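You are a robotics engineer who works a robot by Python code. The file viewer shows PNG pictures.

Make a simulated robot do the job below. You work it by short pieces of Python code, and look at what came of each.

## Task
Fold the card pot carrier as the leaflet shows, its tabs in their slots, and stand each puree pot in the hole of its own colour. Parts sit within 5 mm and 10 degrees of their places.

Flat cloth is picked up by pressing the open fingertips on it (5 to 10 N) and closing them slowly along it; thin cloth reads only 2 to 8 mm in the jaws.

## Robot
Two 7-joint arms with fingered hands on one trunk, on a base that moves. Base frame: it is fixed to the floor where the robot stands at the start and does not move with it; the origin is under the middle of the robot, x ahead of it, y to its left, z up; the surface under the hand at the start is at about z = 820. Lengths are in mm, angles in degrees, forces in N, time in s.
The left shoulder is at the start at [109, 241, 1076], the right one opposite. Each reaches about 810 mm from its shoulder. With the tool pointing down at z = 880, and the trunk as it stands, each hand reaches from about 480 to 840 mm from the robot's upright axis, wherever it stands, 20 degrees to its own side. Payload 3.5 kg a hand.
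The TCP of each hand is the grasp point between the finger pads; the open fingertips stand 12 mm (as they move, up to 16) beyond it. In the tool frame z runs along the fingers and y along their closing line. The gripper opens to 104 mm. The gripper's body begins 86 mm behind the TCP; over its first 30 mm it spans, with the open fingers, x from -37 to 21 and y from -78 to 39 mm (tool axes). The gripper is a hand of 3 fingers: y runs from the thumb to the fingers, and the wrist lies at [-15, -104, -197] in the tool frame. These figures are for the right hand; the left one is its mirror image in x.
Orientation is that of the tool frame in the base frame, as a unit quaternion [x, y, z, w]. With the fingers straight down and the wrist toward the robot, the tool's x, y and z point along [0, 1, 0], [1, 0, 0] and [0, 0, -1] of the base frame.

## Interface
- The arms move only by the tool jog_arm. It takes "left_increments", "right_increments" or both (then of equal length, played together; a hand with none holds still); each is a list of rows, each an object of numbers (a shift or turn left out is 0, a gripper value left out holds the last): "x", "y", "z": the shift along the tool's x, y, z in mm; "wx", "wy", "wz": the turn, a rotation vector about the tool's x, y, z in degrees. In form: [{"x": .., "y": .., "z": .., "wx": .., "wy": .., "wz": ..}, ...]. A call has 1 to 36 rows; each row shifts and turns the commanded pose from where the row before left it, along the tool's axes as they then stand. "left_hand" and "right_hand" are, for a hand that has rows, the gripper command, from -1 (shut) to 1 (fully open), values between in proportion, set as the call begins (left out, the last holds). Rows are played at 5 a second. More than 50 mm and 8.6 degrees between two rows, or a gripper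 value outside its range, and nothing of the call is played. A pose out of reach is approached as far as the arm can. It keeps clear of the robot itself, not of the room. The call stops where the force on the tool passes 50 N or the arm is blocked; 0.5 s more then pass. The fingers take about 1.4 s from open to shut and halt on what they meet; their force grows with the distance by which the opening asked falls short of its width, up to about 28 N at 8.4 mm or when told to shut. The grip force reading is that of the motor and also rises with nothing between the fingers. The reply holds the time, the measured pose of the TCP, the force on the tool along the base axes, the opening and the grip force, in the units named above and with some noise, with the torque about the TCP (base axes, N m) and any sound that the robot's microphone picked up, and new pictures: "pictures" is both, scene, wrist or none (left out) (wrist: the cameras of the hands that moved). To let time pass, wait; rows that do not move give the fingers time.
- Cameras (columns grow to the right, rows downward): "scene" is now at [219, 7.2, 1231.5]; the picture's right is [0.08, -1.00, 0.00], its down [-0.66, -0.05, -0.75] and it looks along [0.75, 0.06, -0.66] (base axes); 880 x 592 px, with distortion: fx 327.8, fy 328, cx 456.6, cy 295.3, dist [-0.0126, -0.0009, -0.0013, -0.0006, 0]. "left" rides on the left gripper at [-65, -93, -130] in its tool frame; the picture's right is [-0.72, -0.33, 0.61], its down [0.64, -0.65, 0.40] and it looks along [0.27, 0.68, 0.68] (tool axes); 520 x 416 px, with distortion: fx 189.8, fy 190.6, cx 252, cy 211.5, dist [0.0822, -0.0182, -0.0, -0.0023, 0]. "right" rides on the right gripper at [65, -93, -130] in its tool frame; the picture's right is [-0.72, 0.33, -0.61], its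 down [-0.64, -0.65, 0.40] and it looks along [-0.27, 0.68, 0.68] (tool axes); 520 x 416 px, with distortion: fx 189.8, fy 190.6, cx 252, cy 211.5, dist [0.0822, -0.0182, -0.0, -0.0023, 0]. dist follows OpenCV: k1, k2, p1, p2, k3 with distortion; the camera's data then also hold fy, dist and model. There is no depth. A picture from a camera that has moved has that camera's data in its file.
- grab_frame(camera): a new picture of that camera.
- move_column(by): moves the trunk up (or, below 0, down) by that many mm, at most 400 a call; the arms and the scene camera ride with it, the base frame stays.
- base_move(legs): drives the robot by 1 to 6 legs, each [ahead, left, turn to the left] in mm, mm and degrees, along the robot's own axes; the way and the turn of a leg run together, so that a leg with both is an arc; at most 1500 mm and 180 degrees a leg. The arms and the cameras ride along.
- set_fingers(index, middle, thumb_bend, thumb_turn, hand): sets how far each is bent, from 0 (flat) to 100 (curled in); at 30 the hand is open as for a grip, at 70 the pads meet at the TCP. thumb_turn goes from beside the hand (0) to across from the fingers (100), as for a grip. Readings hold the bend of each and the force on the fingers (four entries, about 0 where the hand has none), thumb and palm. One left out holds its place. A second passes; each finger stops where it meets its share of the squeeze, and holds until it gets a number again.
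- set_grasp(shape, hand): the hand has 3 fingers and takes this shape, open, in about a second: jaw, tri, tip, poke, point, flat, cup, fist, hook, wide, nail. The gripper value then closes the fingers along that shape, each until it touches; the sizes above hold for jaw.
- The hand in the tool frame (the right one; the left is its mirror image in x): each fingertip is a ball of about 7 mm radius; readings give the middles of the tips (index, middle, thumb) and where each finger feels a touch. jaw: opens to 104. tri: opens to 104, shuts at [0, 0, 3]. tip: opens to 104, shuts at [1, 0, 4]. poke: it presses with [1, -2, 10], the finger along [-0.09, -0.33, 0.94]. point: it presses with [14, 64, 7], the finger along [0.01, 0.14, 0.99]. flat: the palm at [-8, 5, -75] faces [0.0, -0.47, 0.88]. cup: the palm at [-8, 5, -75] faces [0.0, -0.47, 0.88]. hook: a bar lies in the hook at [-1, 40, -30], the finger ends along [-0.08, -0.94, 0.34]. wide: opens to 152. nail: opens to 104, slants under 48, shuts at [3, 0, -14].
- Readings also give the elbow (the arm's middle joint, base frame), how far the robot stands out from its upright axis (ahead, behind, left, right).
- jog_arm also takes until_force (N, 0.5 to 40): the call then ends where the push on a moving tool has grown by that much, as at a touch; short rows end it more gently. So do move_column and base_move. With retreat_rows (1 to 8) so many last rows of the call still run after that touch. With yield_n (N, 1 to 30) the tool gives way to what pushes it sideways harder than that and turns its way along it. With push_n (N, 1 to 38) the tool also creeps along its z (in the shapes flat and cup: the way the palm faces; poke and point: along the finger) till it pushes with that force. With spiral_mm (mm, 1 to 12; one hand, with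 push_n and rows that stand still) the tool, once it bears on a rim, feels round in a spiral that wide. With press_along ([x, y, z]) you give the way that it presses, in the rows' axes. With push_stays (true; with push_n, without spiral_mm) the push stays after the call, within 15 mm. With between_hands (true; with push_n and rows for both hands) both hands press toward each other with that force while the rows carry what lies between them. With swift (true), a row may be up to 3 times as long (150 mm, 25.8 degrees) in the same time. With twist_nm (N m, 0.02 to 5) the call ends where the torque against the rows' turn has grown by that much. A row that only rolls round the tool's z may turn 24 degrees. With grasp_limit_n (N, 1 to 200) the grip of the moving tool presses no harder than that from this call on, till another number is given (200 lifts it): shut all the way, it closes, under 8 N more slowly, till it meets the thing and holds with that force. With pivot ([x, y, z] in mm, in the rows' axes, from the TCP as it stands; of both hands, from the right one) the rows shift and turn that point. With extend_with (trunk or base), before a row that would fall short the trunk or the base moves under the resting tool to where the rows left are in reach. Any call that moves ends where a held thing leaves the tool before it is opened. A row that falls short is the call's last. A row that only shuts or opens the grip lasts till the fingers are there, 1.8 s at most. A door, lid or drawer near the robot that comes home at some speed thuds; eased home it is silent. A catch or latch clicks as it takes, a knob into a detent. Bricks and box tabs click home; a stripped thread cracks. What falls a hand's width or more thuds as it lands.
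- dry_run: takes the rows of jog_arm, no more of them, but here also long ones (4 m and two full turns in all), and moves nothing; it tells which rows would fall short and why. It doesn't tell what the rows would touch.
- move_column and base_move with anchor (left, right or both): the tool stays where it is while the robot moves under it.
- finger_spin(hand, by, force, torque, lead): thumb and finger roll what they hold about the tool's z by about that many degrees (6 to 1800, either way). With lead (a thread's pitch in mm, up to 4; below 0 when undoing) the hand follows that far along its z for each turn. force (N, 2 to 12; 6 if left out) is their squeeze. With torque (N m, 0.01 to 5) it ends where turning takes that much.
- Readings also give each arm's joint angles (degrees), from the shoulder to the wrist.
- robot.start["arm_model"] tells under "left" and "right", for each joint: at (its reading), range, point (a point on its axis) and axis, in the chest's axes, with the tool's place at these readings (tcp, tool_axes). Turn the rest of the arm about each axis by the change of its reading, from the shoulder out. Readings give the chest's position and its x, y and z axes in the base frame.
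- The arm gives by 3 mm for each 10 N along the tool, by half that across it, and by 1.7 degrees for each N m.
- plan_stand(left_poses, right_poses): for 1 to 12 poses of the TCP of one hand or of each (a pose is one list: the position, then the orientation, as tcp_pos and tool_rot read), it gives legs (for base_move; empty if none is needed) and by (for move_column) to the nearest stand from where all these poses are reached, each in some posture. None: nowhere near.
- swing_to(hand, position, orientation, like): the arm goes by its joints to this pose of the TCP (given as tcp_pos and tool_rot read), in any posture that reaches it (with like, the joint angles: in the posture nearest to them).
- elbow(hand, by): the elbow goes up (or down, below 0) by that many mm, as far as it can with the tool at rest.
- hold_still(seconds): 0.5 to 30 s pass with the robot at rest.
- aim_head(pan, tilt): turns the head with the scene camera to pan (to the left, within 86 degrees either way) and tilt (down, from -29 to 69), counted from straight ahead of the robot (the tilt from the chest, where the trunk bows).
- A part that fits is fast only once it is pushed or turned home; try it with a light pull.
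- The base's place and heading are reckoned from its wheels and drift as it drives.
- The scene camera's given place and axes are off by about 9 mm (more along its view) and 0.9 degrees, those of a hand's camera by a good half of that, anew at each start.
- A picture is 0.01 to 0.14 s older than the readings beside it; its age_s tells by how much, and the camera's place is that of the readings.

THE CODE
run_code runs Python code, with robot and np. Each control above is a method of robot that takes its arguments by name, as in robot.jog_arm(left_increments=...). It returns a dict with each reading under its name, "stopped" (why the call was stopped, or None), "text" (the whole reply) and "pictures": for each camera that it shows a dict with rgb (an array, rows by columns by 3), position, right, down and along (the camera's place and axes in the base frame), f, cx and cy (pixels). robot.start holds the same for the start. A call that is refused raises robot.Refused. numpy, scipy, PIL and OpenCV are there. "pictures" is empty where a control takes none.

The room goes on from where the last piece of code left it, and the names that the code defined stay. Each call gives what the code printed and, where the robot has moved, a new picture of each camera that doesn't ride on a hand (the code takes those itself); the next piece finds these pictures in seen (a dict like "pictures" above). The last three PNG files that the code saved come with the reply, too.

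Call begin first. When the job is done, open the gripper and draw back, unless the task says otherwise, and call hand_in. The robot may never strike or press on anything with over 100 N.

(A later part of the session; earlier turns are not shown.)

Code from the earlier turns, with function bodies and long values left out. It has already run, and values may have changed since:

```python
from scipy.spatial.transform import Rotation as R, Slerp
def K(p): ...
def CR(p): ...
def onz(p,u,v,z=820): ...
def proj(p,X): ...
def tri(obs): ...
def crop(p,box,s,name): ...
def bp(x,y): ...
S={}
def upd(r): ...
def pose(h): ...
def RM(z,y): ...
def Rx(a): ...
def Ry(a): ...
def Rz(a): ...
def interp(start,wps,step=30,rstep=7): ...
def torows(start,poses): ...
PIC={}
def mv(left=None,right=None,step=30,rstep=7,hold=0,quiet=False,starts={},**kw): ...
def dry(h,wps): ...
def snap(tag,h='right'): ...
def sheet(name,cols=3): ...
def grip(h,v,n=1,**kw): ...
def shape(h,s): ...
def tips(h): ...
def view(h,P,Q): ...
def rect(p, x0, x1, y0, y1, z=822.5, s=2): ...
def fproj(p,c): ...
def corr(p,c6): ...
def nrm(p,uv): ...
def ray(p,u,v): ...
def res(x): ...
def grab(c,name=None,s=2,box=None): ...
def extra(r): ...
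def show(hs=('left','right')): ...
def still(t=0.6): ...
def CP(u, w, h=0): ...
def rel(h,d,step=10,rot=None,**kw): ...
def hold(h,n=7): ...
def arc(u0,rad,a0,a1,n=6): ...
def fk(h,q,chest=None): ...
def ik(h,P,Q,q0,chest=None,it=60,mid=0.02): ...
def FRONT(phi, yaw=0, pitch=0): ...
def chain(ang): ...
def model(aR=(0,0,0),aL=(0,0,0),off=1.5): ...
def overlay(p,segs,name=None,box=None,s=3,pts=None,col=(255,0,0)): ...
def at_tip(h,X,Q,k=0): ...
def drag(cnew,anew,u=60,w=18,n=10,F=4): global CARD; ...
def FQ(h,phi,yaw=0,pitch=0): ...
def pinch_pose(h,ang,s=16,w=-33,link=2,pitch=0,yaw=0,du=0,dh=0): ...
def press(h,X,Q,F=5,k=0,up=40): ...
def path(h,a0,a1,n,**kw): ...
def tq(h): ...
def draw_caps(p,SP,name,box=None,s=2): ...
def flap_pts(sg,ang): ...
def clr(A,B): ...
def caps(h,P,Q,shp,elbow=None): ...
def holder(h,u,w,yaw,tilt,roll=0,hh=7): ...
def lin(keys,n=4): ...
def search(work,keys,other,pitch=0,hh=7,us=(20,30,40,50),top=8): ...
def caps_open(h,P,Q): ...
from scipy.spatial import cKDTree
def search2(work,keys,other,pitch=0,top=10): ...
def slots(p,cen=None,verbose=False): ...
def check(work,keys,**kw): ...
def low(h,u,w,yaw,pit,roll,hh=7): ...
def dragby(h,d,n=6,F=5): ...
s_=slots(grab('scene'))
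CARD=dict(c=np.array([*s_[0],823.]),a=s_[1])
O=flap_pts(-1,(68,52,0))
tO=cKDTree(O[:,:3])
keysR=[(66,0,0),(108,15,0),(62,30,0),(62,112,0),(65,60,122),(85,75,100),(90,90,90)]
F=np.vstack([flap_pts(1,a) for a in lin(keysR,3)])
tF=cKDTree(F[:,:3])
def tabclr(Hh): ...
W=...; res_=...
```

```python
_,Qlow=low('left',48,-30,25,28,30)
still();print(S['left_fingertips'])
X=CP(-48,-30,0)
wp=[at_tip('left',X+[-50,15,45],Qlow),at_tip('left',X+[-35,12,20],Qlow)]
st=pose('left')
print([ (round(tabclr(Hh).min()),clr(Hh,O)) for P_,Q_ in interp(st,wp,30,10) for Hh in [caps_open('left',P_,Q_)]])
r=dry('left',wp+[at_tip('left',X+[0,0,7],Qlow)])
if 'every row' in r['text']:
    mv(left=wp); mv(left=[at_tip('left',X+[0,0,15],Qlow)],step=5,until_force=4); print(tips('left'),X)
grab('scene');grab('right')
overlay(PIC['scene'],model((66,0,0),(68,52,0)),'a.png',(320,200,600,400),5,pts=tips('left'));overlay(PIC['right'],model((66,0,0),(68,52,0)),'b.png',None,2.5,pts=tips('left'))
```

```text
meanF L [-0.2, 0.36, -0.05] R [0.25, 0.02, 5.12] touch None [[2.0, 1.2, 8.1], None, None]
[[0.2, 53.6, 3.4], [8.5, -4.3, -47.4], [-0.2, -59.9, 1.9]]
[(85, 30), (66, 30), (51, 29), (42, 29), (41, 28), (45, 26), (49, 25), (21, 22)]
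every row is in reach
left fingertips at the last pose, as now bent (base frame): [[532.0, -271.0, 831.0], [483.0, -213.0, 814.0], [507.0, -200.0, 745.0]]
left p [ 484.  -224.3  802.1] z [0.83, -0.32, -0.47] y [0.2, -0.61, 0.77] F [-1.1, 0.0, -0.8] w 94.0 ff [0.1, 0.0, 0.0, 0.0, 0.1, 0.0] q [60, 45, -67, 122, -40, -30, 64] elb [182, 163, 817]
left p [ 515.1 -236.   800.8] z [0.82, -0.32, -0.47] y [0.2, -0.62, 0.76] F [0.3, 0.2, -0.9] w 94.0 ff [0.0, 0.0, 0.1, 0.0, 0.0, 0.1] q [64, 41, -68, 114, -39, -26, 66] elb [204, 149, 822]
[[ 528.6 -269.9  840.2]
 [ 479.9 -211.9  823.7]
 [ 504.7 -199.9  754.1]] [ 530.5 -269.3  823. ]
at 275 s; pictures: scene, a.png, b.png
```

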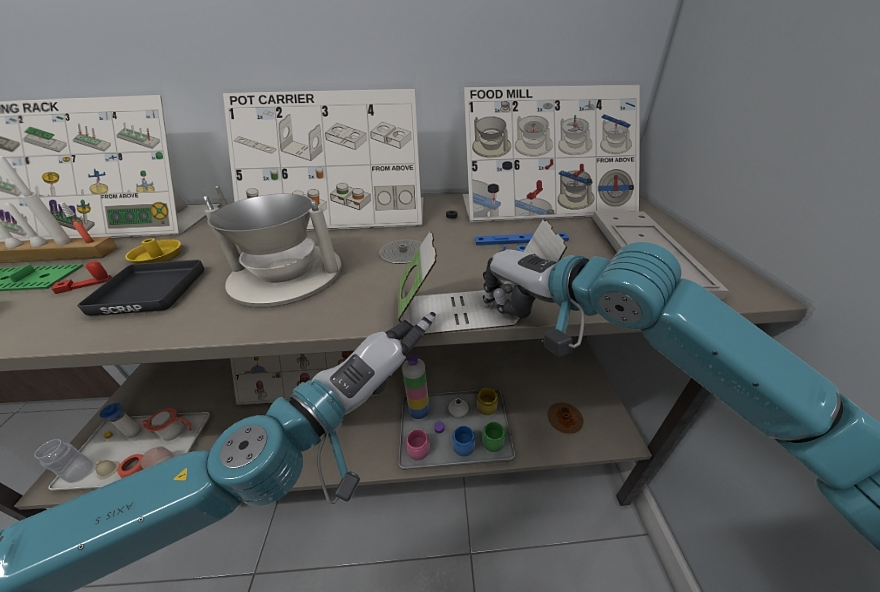

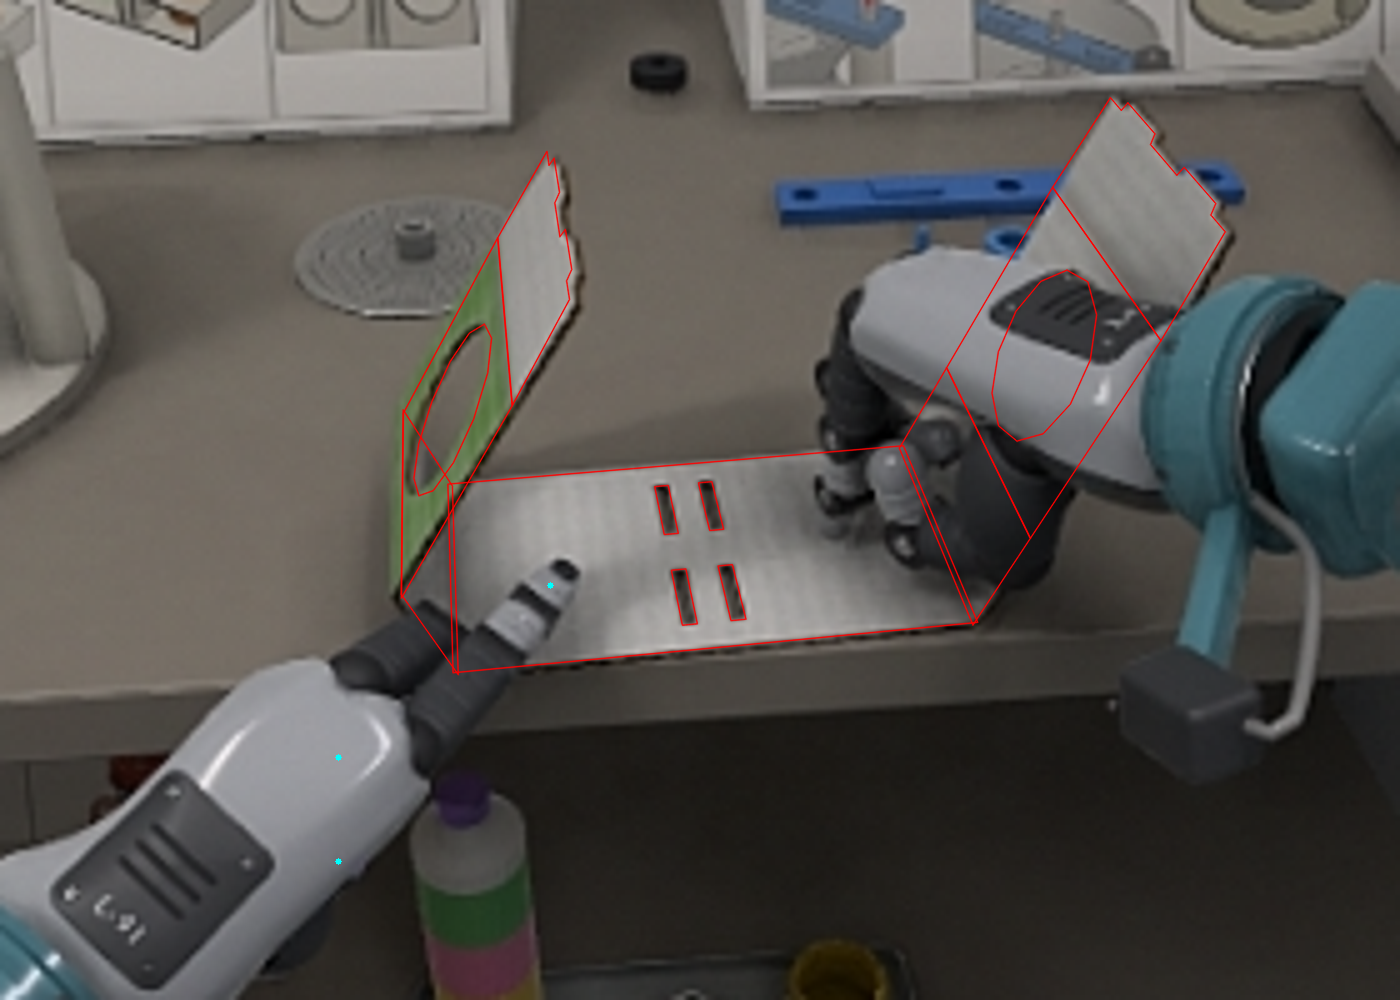

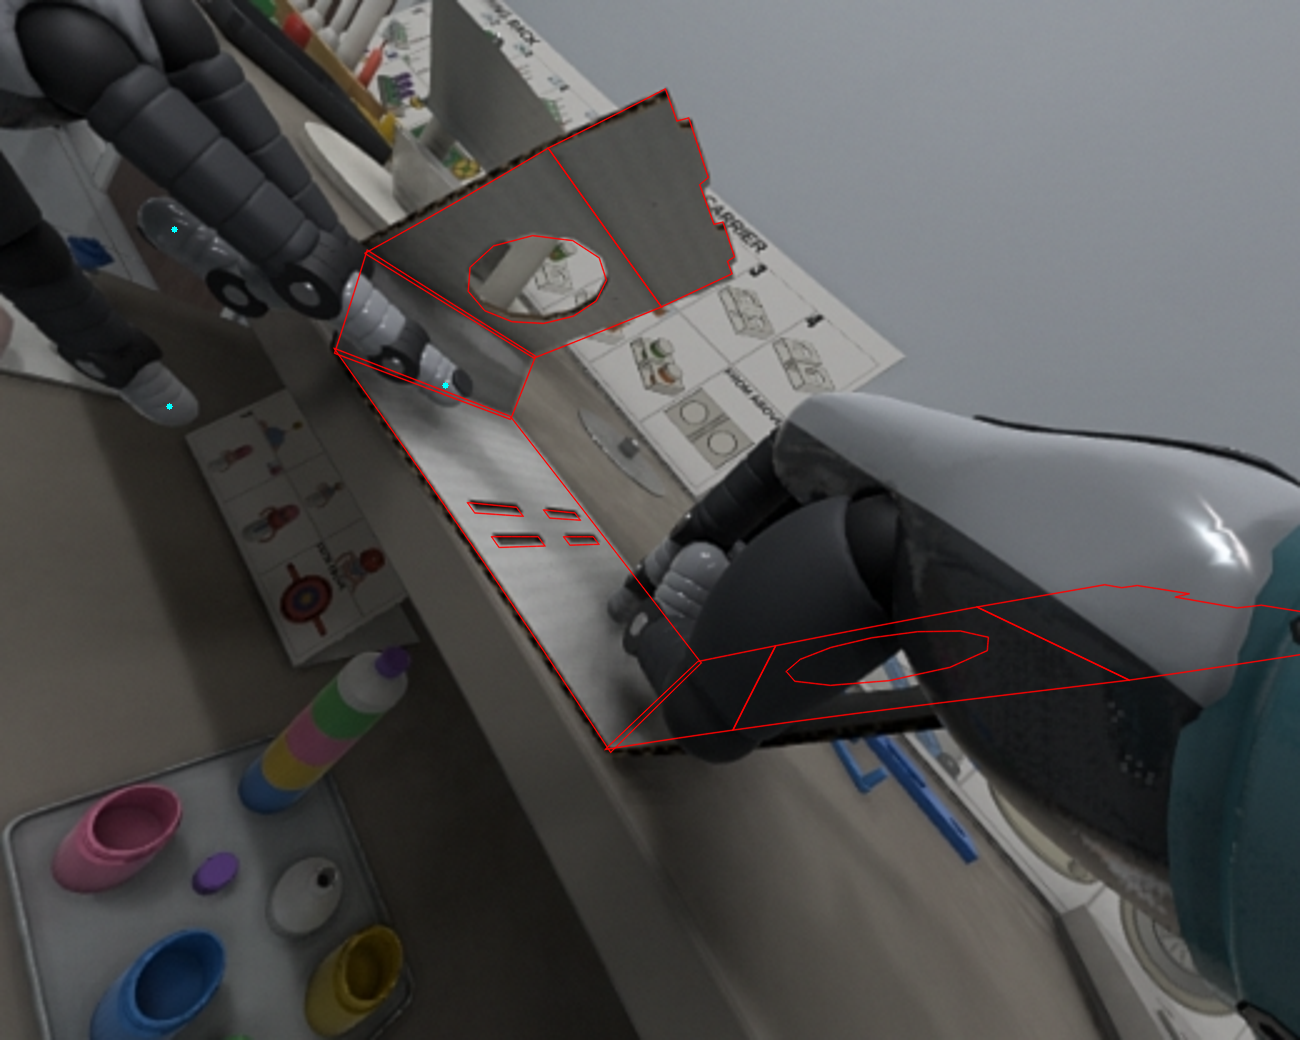

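```python
rel('left',[3,-2,-2],rot=None,quiet=True)
rel('left',[0,0,-14],step=1.5,until_force=2.5); hold('left',5); still()
p,q=pose('left');print(tips('left'),[None if t is None else p+q.apply(t) for t in S['left_touch']])
grab('right');overlay(PIC['right'],[],'b.png',(60,40,260,240),5,pts=tips('left'))
```

```text
left p [ 518.2 -236.9  784.7] z [0.82, -0.32, -0.47] y [0.2, -0.61, 0.76] F [0.5, -0.8, 1.0] w 98.1 ff [0.9, 0.3, 0.0, 0.1, 0.0, 0.0] q [61, 39, -66, 112, -43, -24, 67] elb [196, 140, 808]
left p [ 519.2 -238.4  782.7] z [0.82, -0.33, -0.47] y [0.19, -0.61, 0.77] F [-1.1, -1.6, 6.0] w 95.1 ff [5.9, 0.3, 0.1, 0.0, 0.1, 0.0] q [60, 39, -66, 111, -44, -24, 68] elb [194, 136, 804]
meanF L [0.71, -1.88, 6.43] R [0.18, 0.23, 4.73] touch [[-4.9, 46.7, -9.4], None, None] [[2.0, 1.3, 8.4], None, None]
[[ 531.9 -273.4  828.9]
 [ 483.8 -213.   808. ]
 [ 508.8 -201.6  738.4]] [array([ 517.8, -266.2,  823.6]), None, None]
at 284 s; pictures: scene, b.png
```

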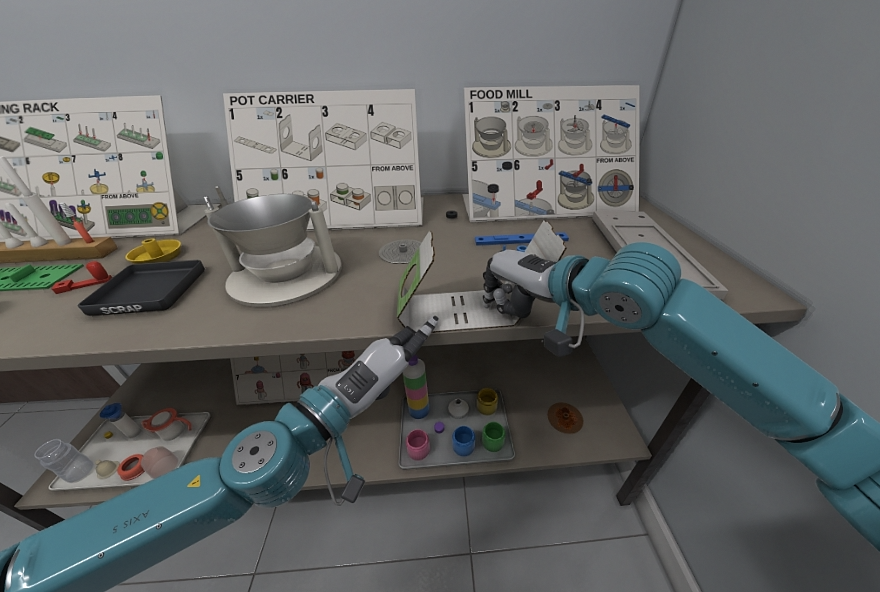

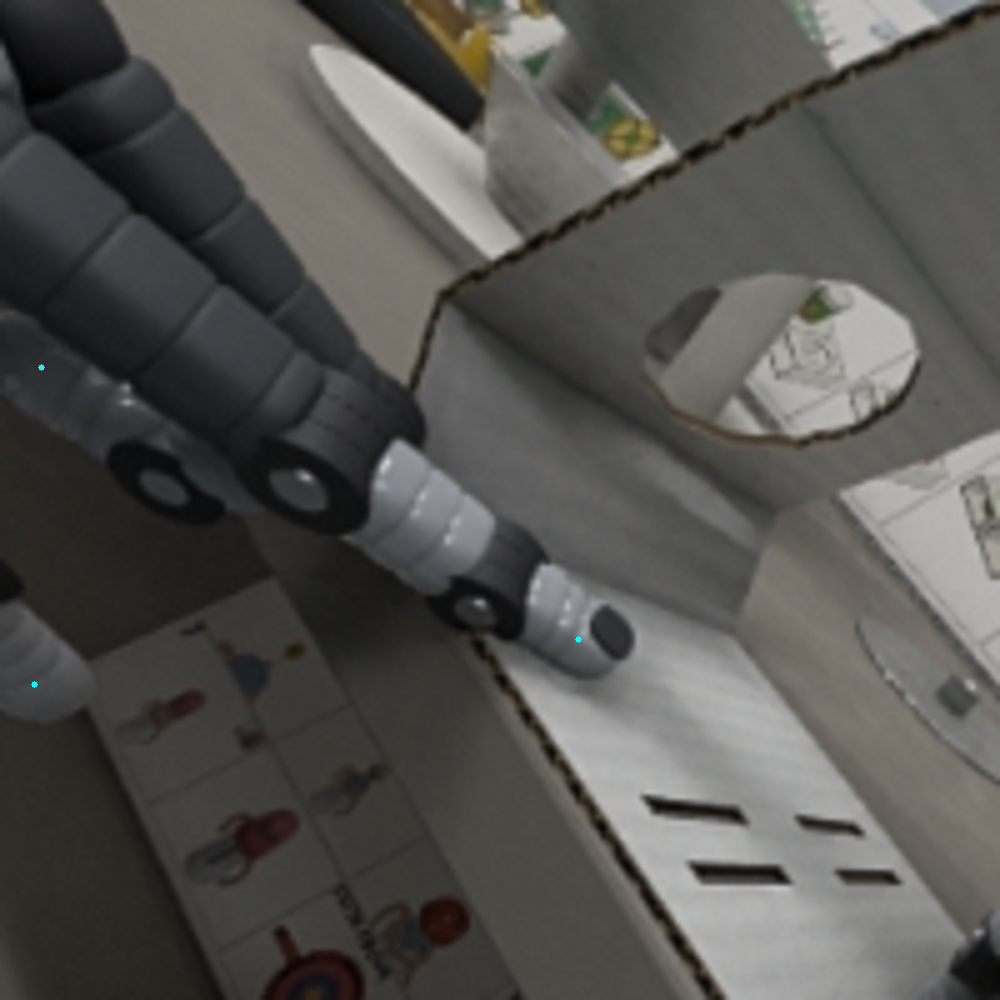

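```python
rel('left',[0,0,18],quiet=True); rel('left',[-10,4,0],quiet=True)
print(S['left_bend'])
r=upd(robot.set_fingers(index=44,hand='left')); extra(r); print(S['left_fingertips'],S['left_bend'])
W=np.vstack([caps('right',*pinch_pose('right',a),'tip') for a in lin(keysR,3)])
for yaw,pit,roll in [(25,28,30),(25,33,30),(28,35,30),(30,38,30),(25,35,40),(22,38,45)]:
    _,Q_=low('left',48,-30,yaw,pit,roll);P_,_=at_tip('left',CP(-48,-28,7),Q_);Hh=caps('left',P_,Q_,'tip')
    print(yaw,pit,roll,clr(Hh,W),clr(Hh[:14],O),np.degrees(np.arcsin(Q_.apply([0,-0.12,1])[2])))
```

```text
[30.0, 93.0, 35.0, 97.0]
[[-6.3, 52.7, 3.4], [8.5, -4.3, -47.4], [-0.2, -59.9, 1.9]] [35.0, 93.0, 35.0, 97.0]
25 28 30 20 28 -34.1409148336931
25 33 30 7 27 -39.182770331099405
28 35 30 12 25 -41.201199651670414
30 38 30 13 23 -44.231085423632784
25 35 40 24 24 -40.45700555184759
22 38 45 22 23 -43.041382086962095
at 289 s; pictures: scene
```

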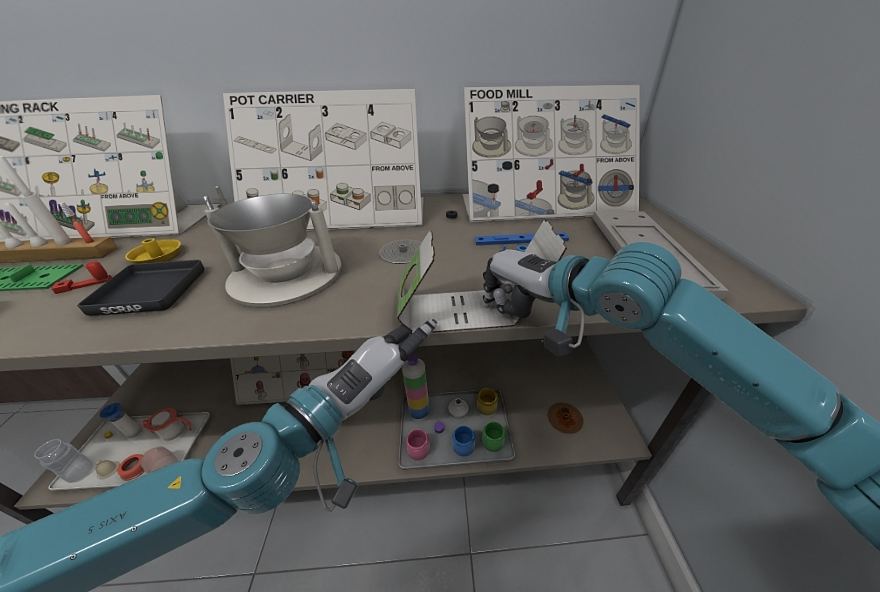

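```python
still();print(S['left_fingertips'],S['left_bend'],S['left_finger forces'])
rel('left',[-15,6,5],quiet=True)
shape('left','tip');grip('left',0.6,n=6);print(S['left_fingertips'],S['left_bend'])
_,Qlow=low('left',48,-30,25,35,40)
X=CP(-46,-27,0)
P_,_=at_tip('left',X+[0,0,7],Qlow);print(clr(caps('left',P_,Qlow,'tip'),W),P_+Qlow.apply(S['left_fingertips']))
mv(left=[at_tip('left',X+[-25,10,25],Qlow)],step=10,rstep=4);mv(left=[at_tip('left',X+[0,0,15],Qlow)],step=5,until_force=4)
rel('left',[0,0,-14],step=1.5,until_force=2.5); hold('left',5); still()
p,q=pose('left');print(tips('left'),[None if t is None else p+q.apply(t) for t in S['left_touch']])
grab('right');overlay(PIC['right'],[],'b.png',(30,20,260,240),5,pts=tips('left'))
```

```text
meanF L [0.03, 0.0, 0.15] R [0.14, 0.12, 4.87] touch [[-8.9, 40.8, 6.8], None, None] [[1.1, 1.0, 8.0], None, None]
[[-5.6, 45.2, 4.3], [8.5, -4.3, -47.4], [-0.2, -59.9, 1.9]] [41.0, 93.0, 35.0, 97.0] [1.3, 0.0, 0.1, 0.0, 0.0, 0.0]
[[0.2, 48.6, 3.5], [8.5, -4.3, -47.4], [0.0, -50.2, 3.6]] [38.0, 93.0, 37.0, 98.0]
17 [[ 533.6 -271.1  830. ]
 [ 490.4 -211.1  830.4]
 [ 515.9 -196.3  767.8]]
left p [ 496.  -222.6  817.3] z [0.77, -0.29, -0.57] y [0.18, -0.76, 0.63] F [-0.6, -1.2, -0.1] w 84.0 ff [0.0, 0.1, 0.0, 0.0, 0.0, 0.0] q [82, 49, -80, 122, -15, -28, 52] elb [223, 176, 888]
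left p [ 521.3 -233.1  810.6] z [0.76, -0.3, -0.57] y [0.17, -0.76, 0.63] F [-0.1, -1.3, 0.4] w 84.0 ff [0.0, 0.9, 0.0, 0.0, 0.1, 0.0] q [82, 45, -80, 114, -15, -24, 51] elb [233, 160, 881]
>> stopped in row 10 (left hand): the force on the tool changed by as much as was asked; the commanded pose now lies on the row's line, as far along as the tool got
left p [ 521.5 -232.2  798.8] z [0.76, -0.3, -0.57] y [0.17, -0.76, 0.63] F [-0.1, 0.6, 1.9] w 86.2 ff [2.6, 0.0, 0.0, 0.0, 0.0, 0.0] q [79, 44, -78, 114, -17, -23, 52] elb [230, 161, 872]
left p [ 521.1 -231.2  799.6] z [0.77, -0.3, -0.57] y [0.17, -0.75, 0.64] F [0.8, -0.3, 4.9] w 82.5 ff [4.0, 0.0, 0.0, 0.0, 0.0, 0.1] q [78, 44, -78, 113, -18, -23, 52] elb [229, 162, 869]
meanF L [0.28, 0.07, 4.49] R [0.68, 0.38, 4.83] touch [[-1.2, 46.6, 6.7], None, None] [[1.6, 1.2, 8.0], None, None]
[[ 532.3 -268.7  828.7]
 [ 488.9 -208.6  828.5]
 [ 514.8 -194.5  766. ]] [array([ 533.1, -269. ,  825.2]), None, None]
at 301 s; pictures: scene, b.png
```

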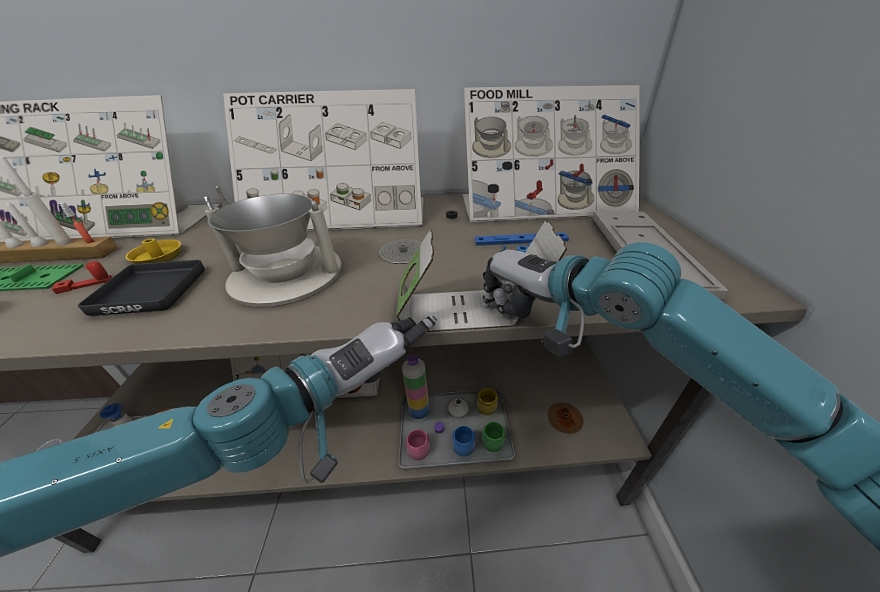

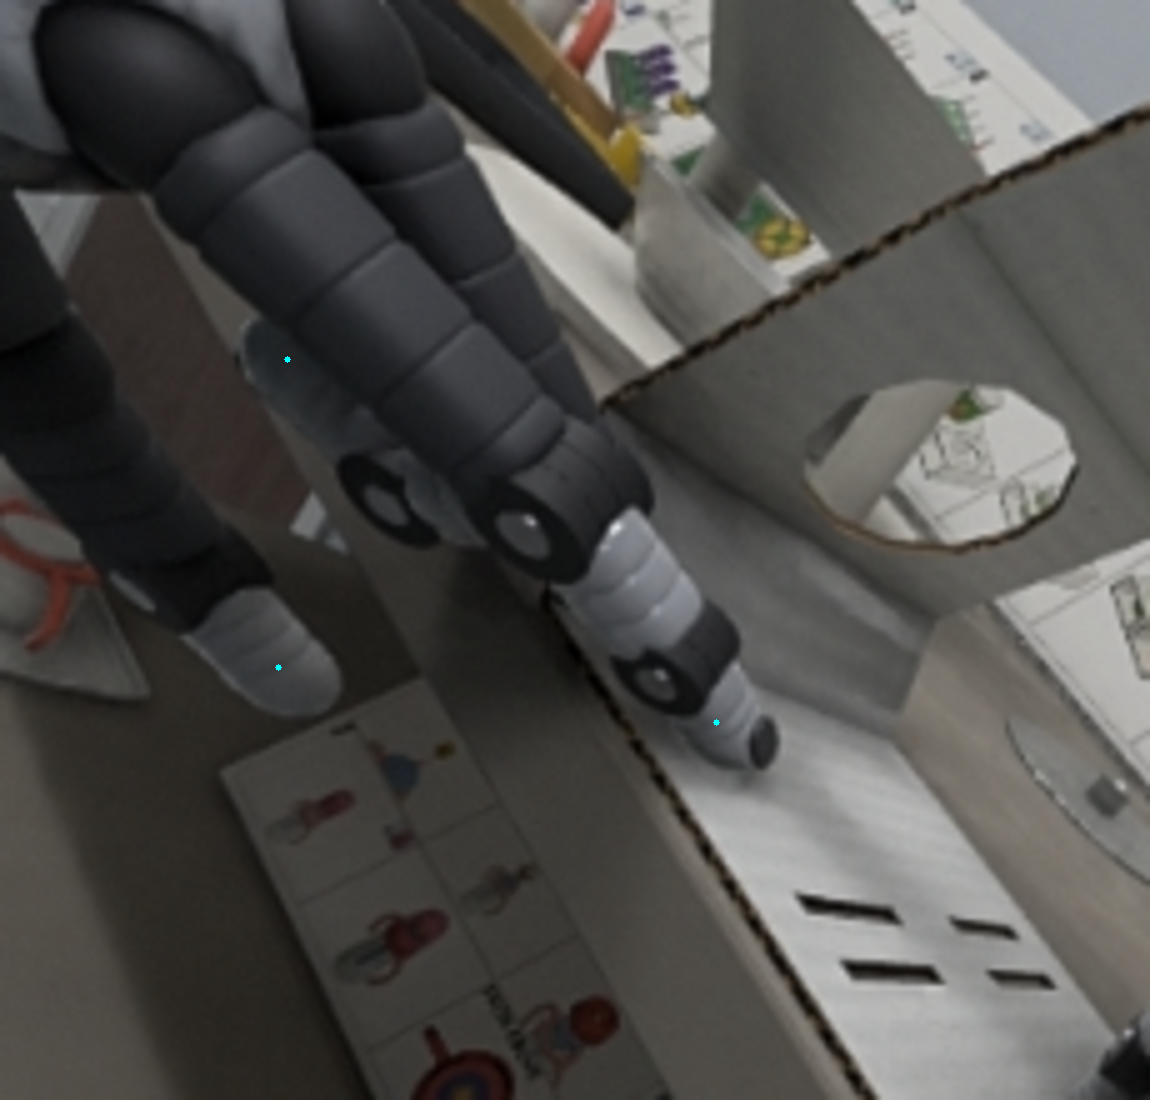

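```python
p,q=pose('right')
mv(right=[(p+[0,3,20],q),(p+[-30,10,45],q),(p+[-75,5,70],q)],step=15)
shape('right','tip'); grip('right',-0.1,n=5)
s_=slots(grab('scene'));print(s_,slots(grab('right')))
CARD=dict(c=np.array([*s_[0],823.]),a=s_[1])
P,Q=pinch_pose('right',(66,0,0))
wp=[(P+[-45,0,0],Q)]
print([clr(caps('right',P_,Q_,'tip'),flap_pts(1,(66,0,0))) for P_,Q_ in interp(pose('right'),wp,30,10)])
r=dry('right',wp)
if 'every row' in r['text']: mv(right=wp,hold=1)
r=dry('right',[pinch_pose('right',a) for a in lin(keysR,3)])
grab('scene');grab('right')
overlay(PIC['scene'],model((66,0,0),(68,52,0)),'a.png',(320,200,600,400),5,pts=tips('right'));overlay(PIC['right'],model((66,0,0),(68,52,0)),'b.png',None,2.5,pts=tips('right'))
```

```text
right p [ 490.8 -360.5  897.8] z [0.38, 0.27, -0.88] y [0.71, 0.52, 0.47] F [-0.1, -0.9, 0.8] w 0.1 ff [0.1, 0.1, 0.1, 0.0, 0.0, 0.0] q [76, 39, -41, 123, 47, -68, 30] elb [244, -686, 874]
(array([ 566.3, -314.8]), 1.27, 4) (array([ 570.9, -312.2]), 1.41, 4)
[50, 43, 37, 32, 27, 24, 23, 24]
every row is in reach
right fingertips at the last pose, as now bent (base frame): [[491.0, -411.0, 942.0], [441.0, -448.0, 936.0], [492.0, -468.0, 917.0]]
right p [ 487.7 -439.   928.8] z [1.0, 0.02, 0.01] y [-0.02, 0.91, 0.41] F [-0.3, -0.3, -0.4] w 46.0 ff [0.1, 0.0, 0.0, 0.0, 0.0, 0.1] q [42, 56, -32, 133, -22, -18, 10] elb [119, -751, 831]
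every row is in reach
right fingertips at the last pose, as now bent (base frame): [[534.0, -355.0, 840.0], [482.0, -321.0, 831.0], [532.0, -293.0, 840.0]]
at 310 s; pictures: scene, a.png, b.png
```

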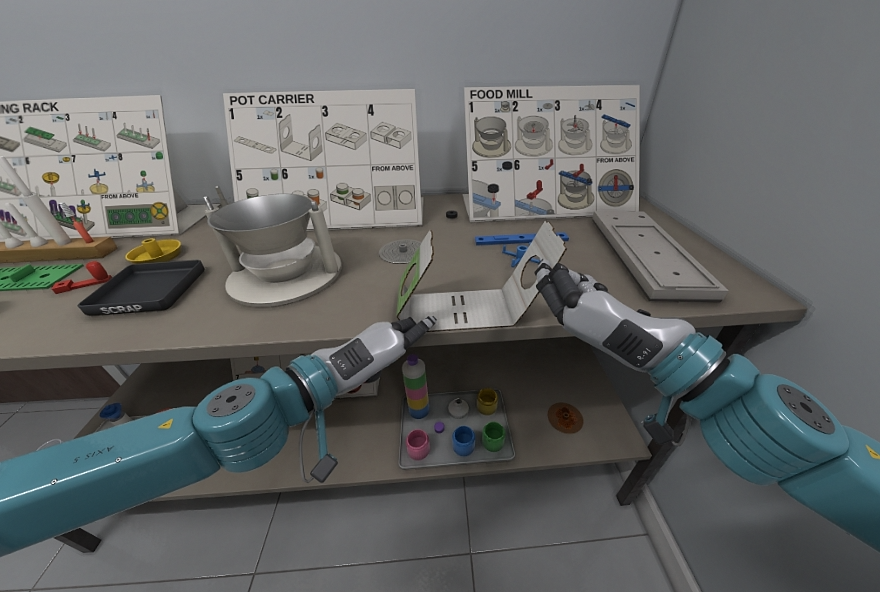

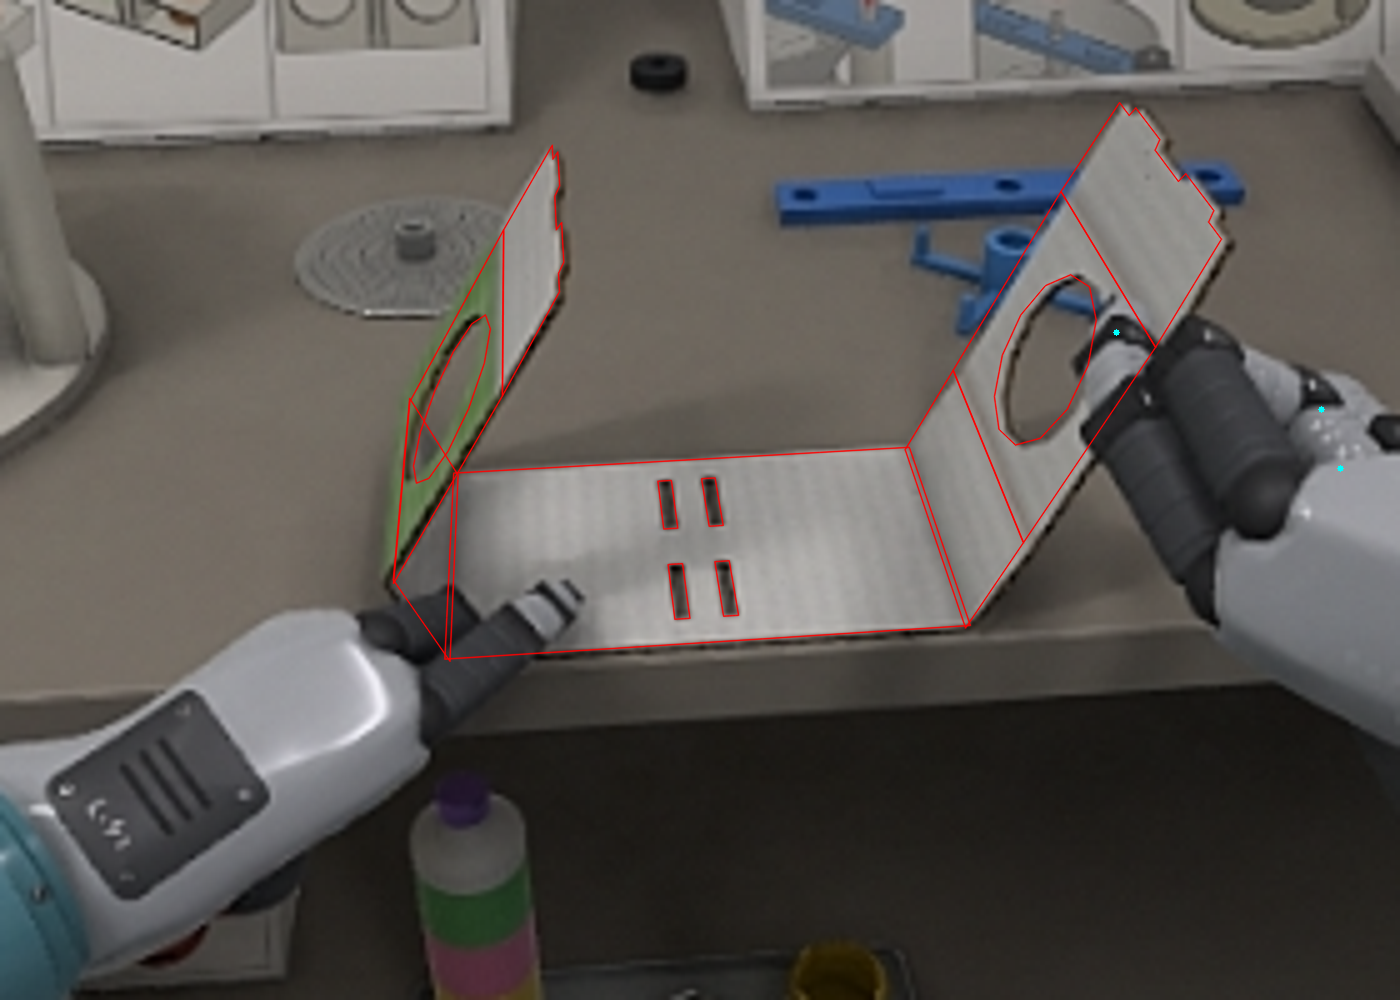

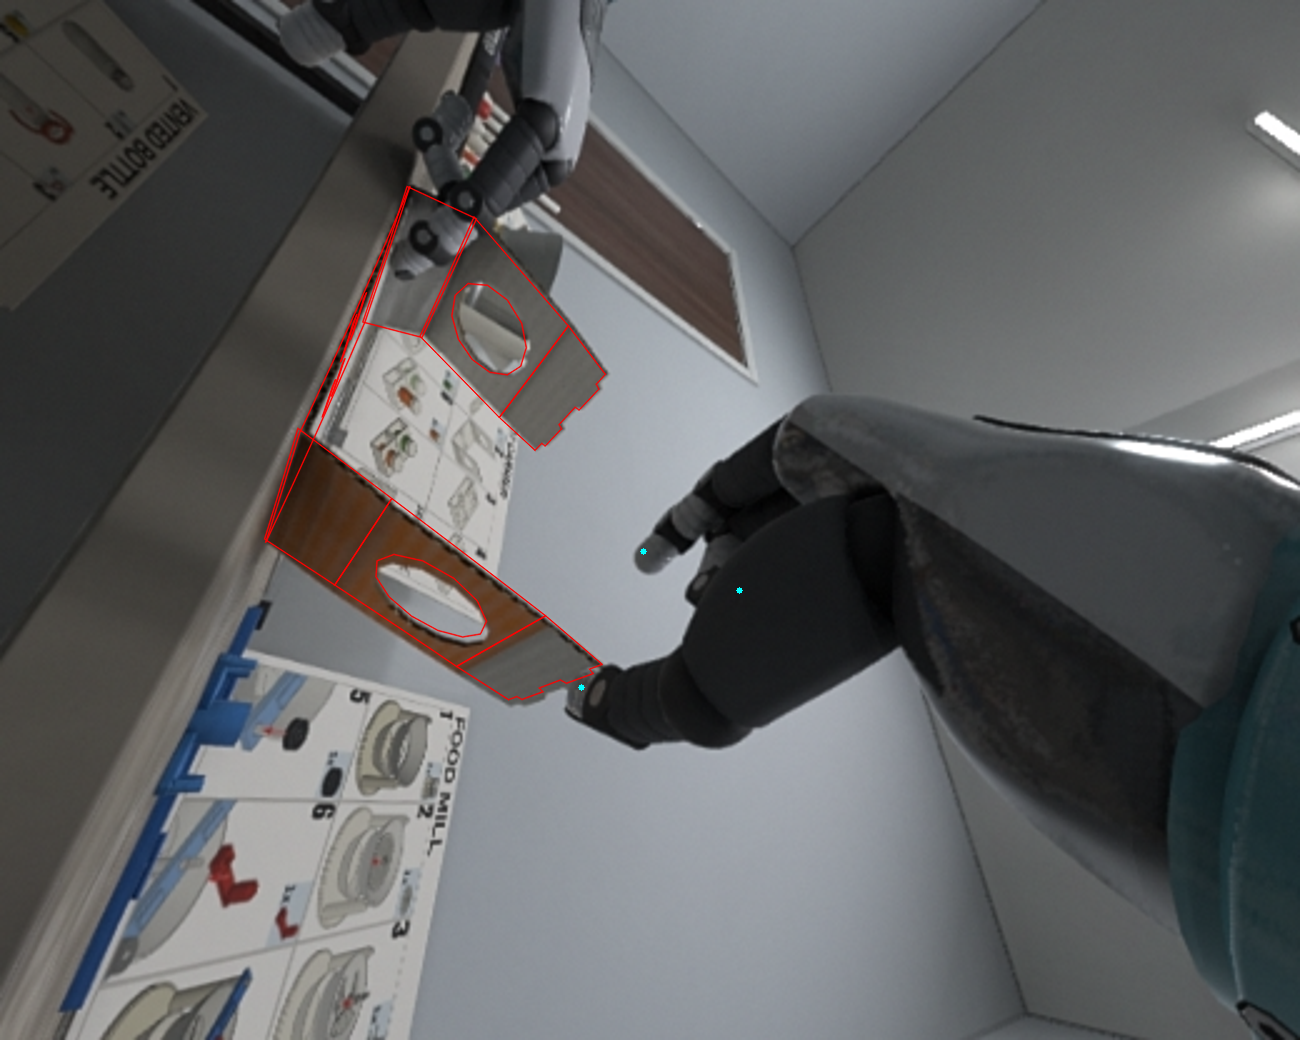

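```python
KW=dict(s=19,w=-33.5)
keysR=[(66,0,0),(124,15,0),(90,30,0),(72,105,0),(75,60,60),(75,62,112),(85,78,100),(90,90,90)]
Hh=caps('left',*pose('left'),'tip',S['left_elbow']);O=flap_pts(-1,(68,52,0))
for a in lin(keysR,2):
    Wk=caps('right',*pinch_pose('right',a,**KW),'tip');print(np.round(a),clr(Hh,Wk),clr(Wk,O),clr(flap_pts(1,a),O),round(tabclr(Wk).min()))
P,Q=pinch_pose('right',(66,0,0),**KW)
mv(right=[(P+[-15,0,0],Q)],step=10,hold=1,quiet=True);mv(right=[(P,Q)],step=5,hold=1)
grip('right',-1,n=9,grasp_limit_n=12); show('right'); print(P,tips('right'))
mv(right=path('right',(66,0,0),(100,14,0),9,**KW)); still()
grab('right');overlay(PIC['right'],model((100,14,0),(68,52,0)),'b.png',None,2.5)
```

```text
[66  0  0] 161 129 152 86
[95.  8.  0.] 97 53 87 100
[124.  15.   0.] 26 25 24 54
[107.  22.   0.] 52 29 36 71
[90. 30.  0.] 75 37 60 83
[81. 68.  0.] 35 43 41 46
[ 72. 105.   0.] 38 57 57 7
[74. 82. 30.] 44 49 52 21
[75. 60. 60.] 63 50 57 36
[75. 61. 86.] 60 52 71 30
[ 75.  62. 112.] 41 57 81 33
[ 80.  70. 106.] 30 56 77 25
[ 85.  78. 100.] 26 57 76 16
[88. 84. 95.] 16 60 78 10
[90. 90. 90.] 7 58 81 4
right p [ 533.5 -441.6  935.1] z [1.0, 0.02, -0.0] y [-0.02, 0.91, 0.4] F [0.8, 0.2, -0.2] w 46.0 ff [0.0, 0.1, 0.0, 0.0, 0.0, 0.1] q [53, 53, -38, 124, -18, -16, 8] elb [149, -742, 840]
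right p [ 533.4 -441.7  935.1] z [1.0, 0.02, -0.0] y [-0.02, 0.91, 0.4] F [0.6, 0.2, 1.0] w 0.1 ff [11.4, 0.0, 0.0, 0.0, 11.4, 0.0] q [53, 53, -38, 124, -18, -16, 8] elb [149, -742, 840]
[ 531.9 -442.9  933.5] [[ 537.3 -436.6  935.5]
 [ 474.7 -448.   942.1]
 [ 536.3 -447.7  932. ]]
right p [ 527.  -353.4  931.9] z [1.0, 0.03, 0.0] y [-0.02, 0.91, -0.4] F [1.8, 0.3, -0.8] w 0.1 ff [14.7, 0.0, 0.0, 0.0, 14.4, 0.0] q [107, 48, -86, 127, 21, -46, -37] elb [251, -715, 977]
meanF L [-0.21, -0.12, 5.69] R [0.34, -0.31, 0.38] touch [[-2.4, 45.4, 7.3], None, None] [[0.7, -0.2, 3.8], None, [-0.9, -3.0, 3.0]]
at 319 s; pictures: scene, b.png
```

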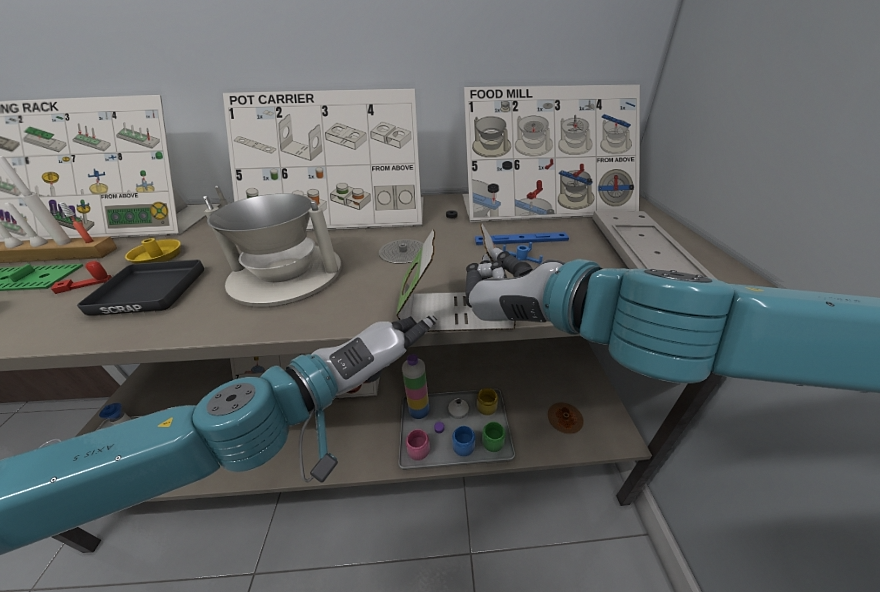

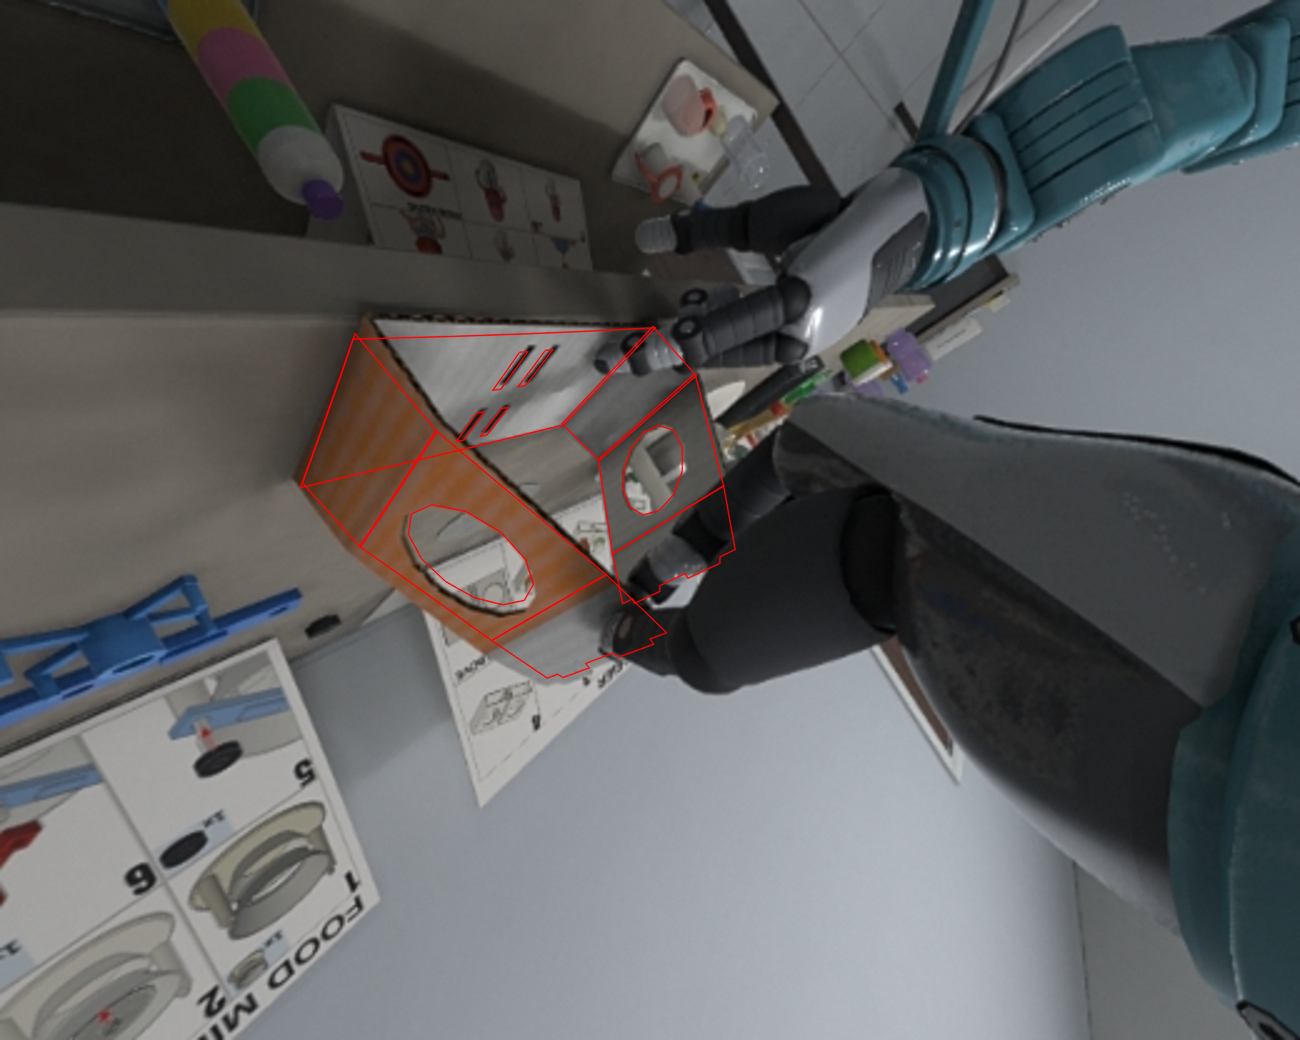

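```python
for c in ('scene','right'): print(c,slots(grab(c)))
CMD={}
def meanpose(h,n=3):
    ps=[];qs=[]
    for i in range(n):
        upd(robot.hold_still(seconds=0.5));p,q=pose(h);ps.append(p);qs.append(q.as_quat())
    return np.mean(ps,0),R.from_quat(qs).mean()
def go(h,wps,quiet=False,**kw):
    if h not in CMD: CMD[h]=meanpose(h)
    r=mv(**{h:wps},starts={h:CMD[h]},quiet=True,**kw)
    if r['stopped'] or 'out of reach' in r['text'] or 'push_n' in kw: CMD.pop(h)
    else: CMD[h]=(np.array(wps[-1][0],float),wps[-1][1] if wps[-1][1] is not None else CMD[h][1])
    if not quiet: show(h); print('   err',pose(h)[0]-np.array(wps[-1][0]))
    return r
KW=dict(s=19.5,w=-32)
go('right',path('right',(100,14,0),(124,18,0),7,**KW)); still()
for c in ('scene','right'): print(c,slots(grab(c)))
overlay(PIC['right'],model((124,18,0),(68,52,0)),'b.png',(100,80,340,300),5)
```

```text
scene (array([ 563.6, -317. ]), -2.0, 3)
right (array([ 562.4, -314.7]), -2.31, 3)
right p [ 532.  -305.1  904.8] z [1.0, 0.02, 0.0] y [-0.01, 0.62, -0.79] F [-2.9, -0.6, 0.4] w 0.1 ff [12.3, 0.0, 0.0, 0.0, 13.1, 0.1] q [119, 30, -97, 119, 33, -63, -53] elb [300, -637, 1023]
   err [ 1.7 -1.3  0.2]
meanF L [1.39, 0.47, 5.8] R [-2.26, -0.01, 0.89] touch [[-2.4, 46.5, 7.6], None, None] [[1.9, -0.1, 4.2], None, [0.6, -2.3, 2.7]]
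scene None
right (array([ 566.3, -310.2]), 1.27, 2)
at 323 s; pictures: scene, b.png
```

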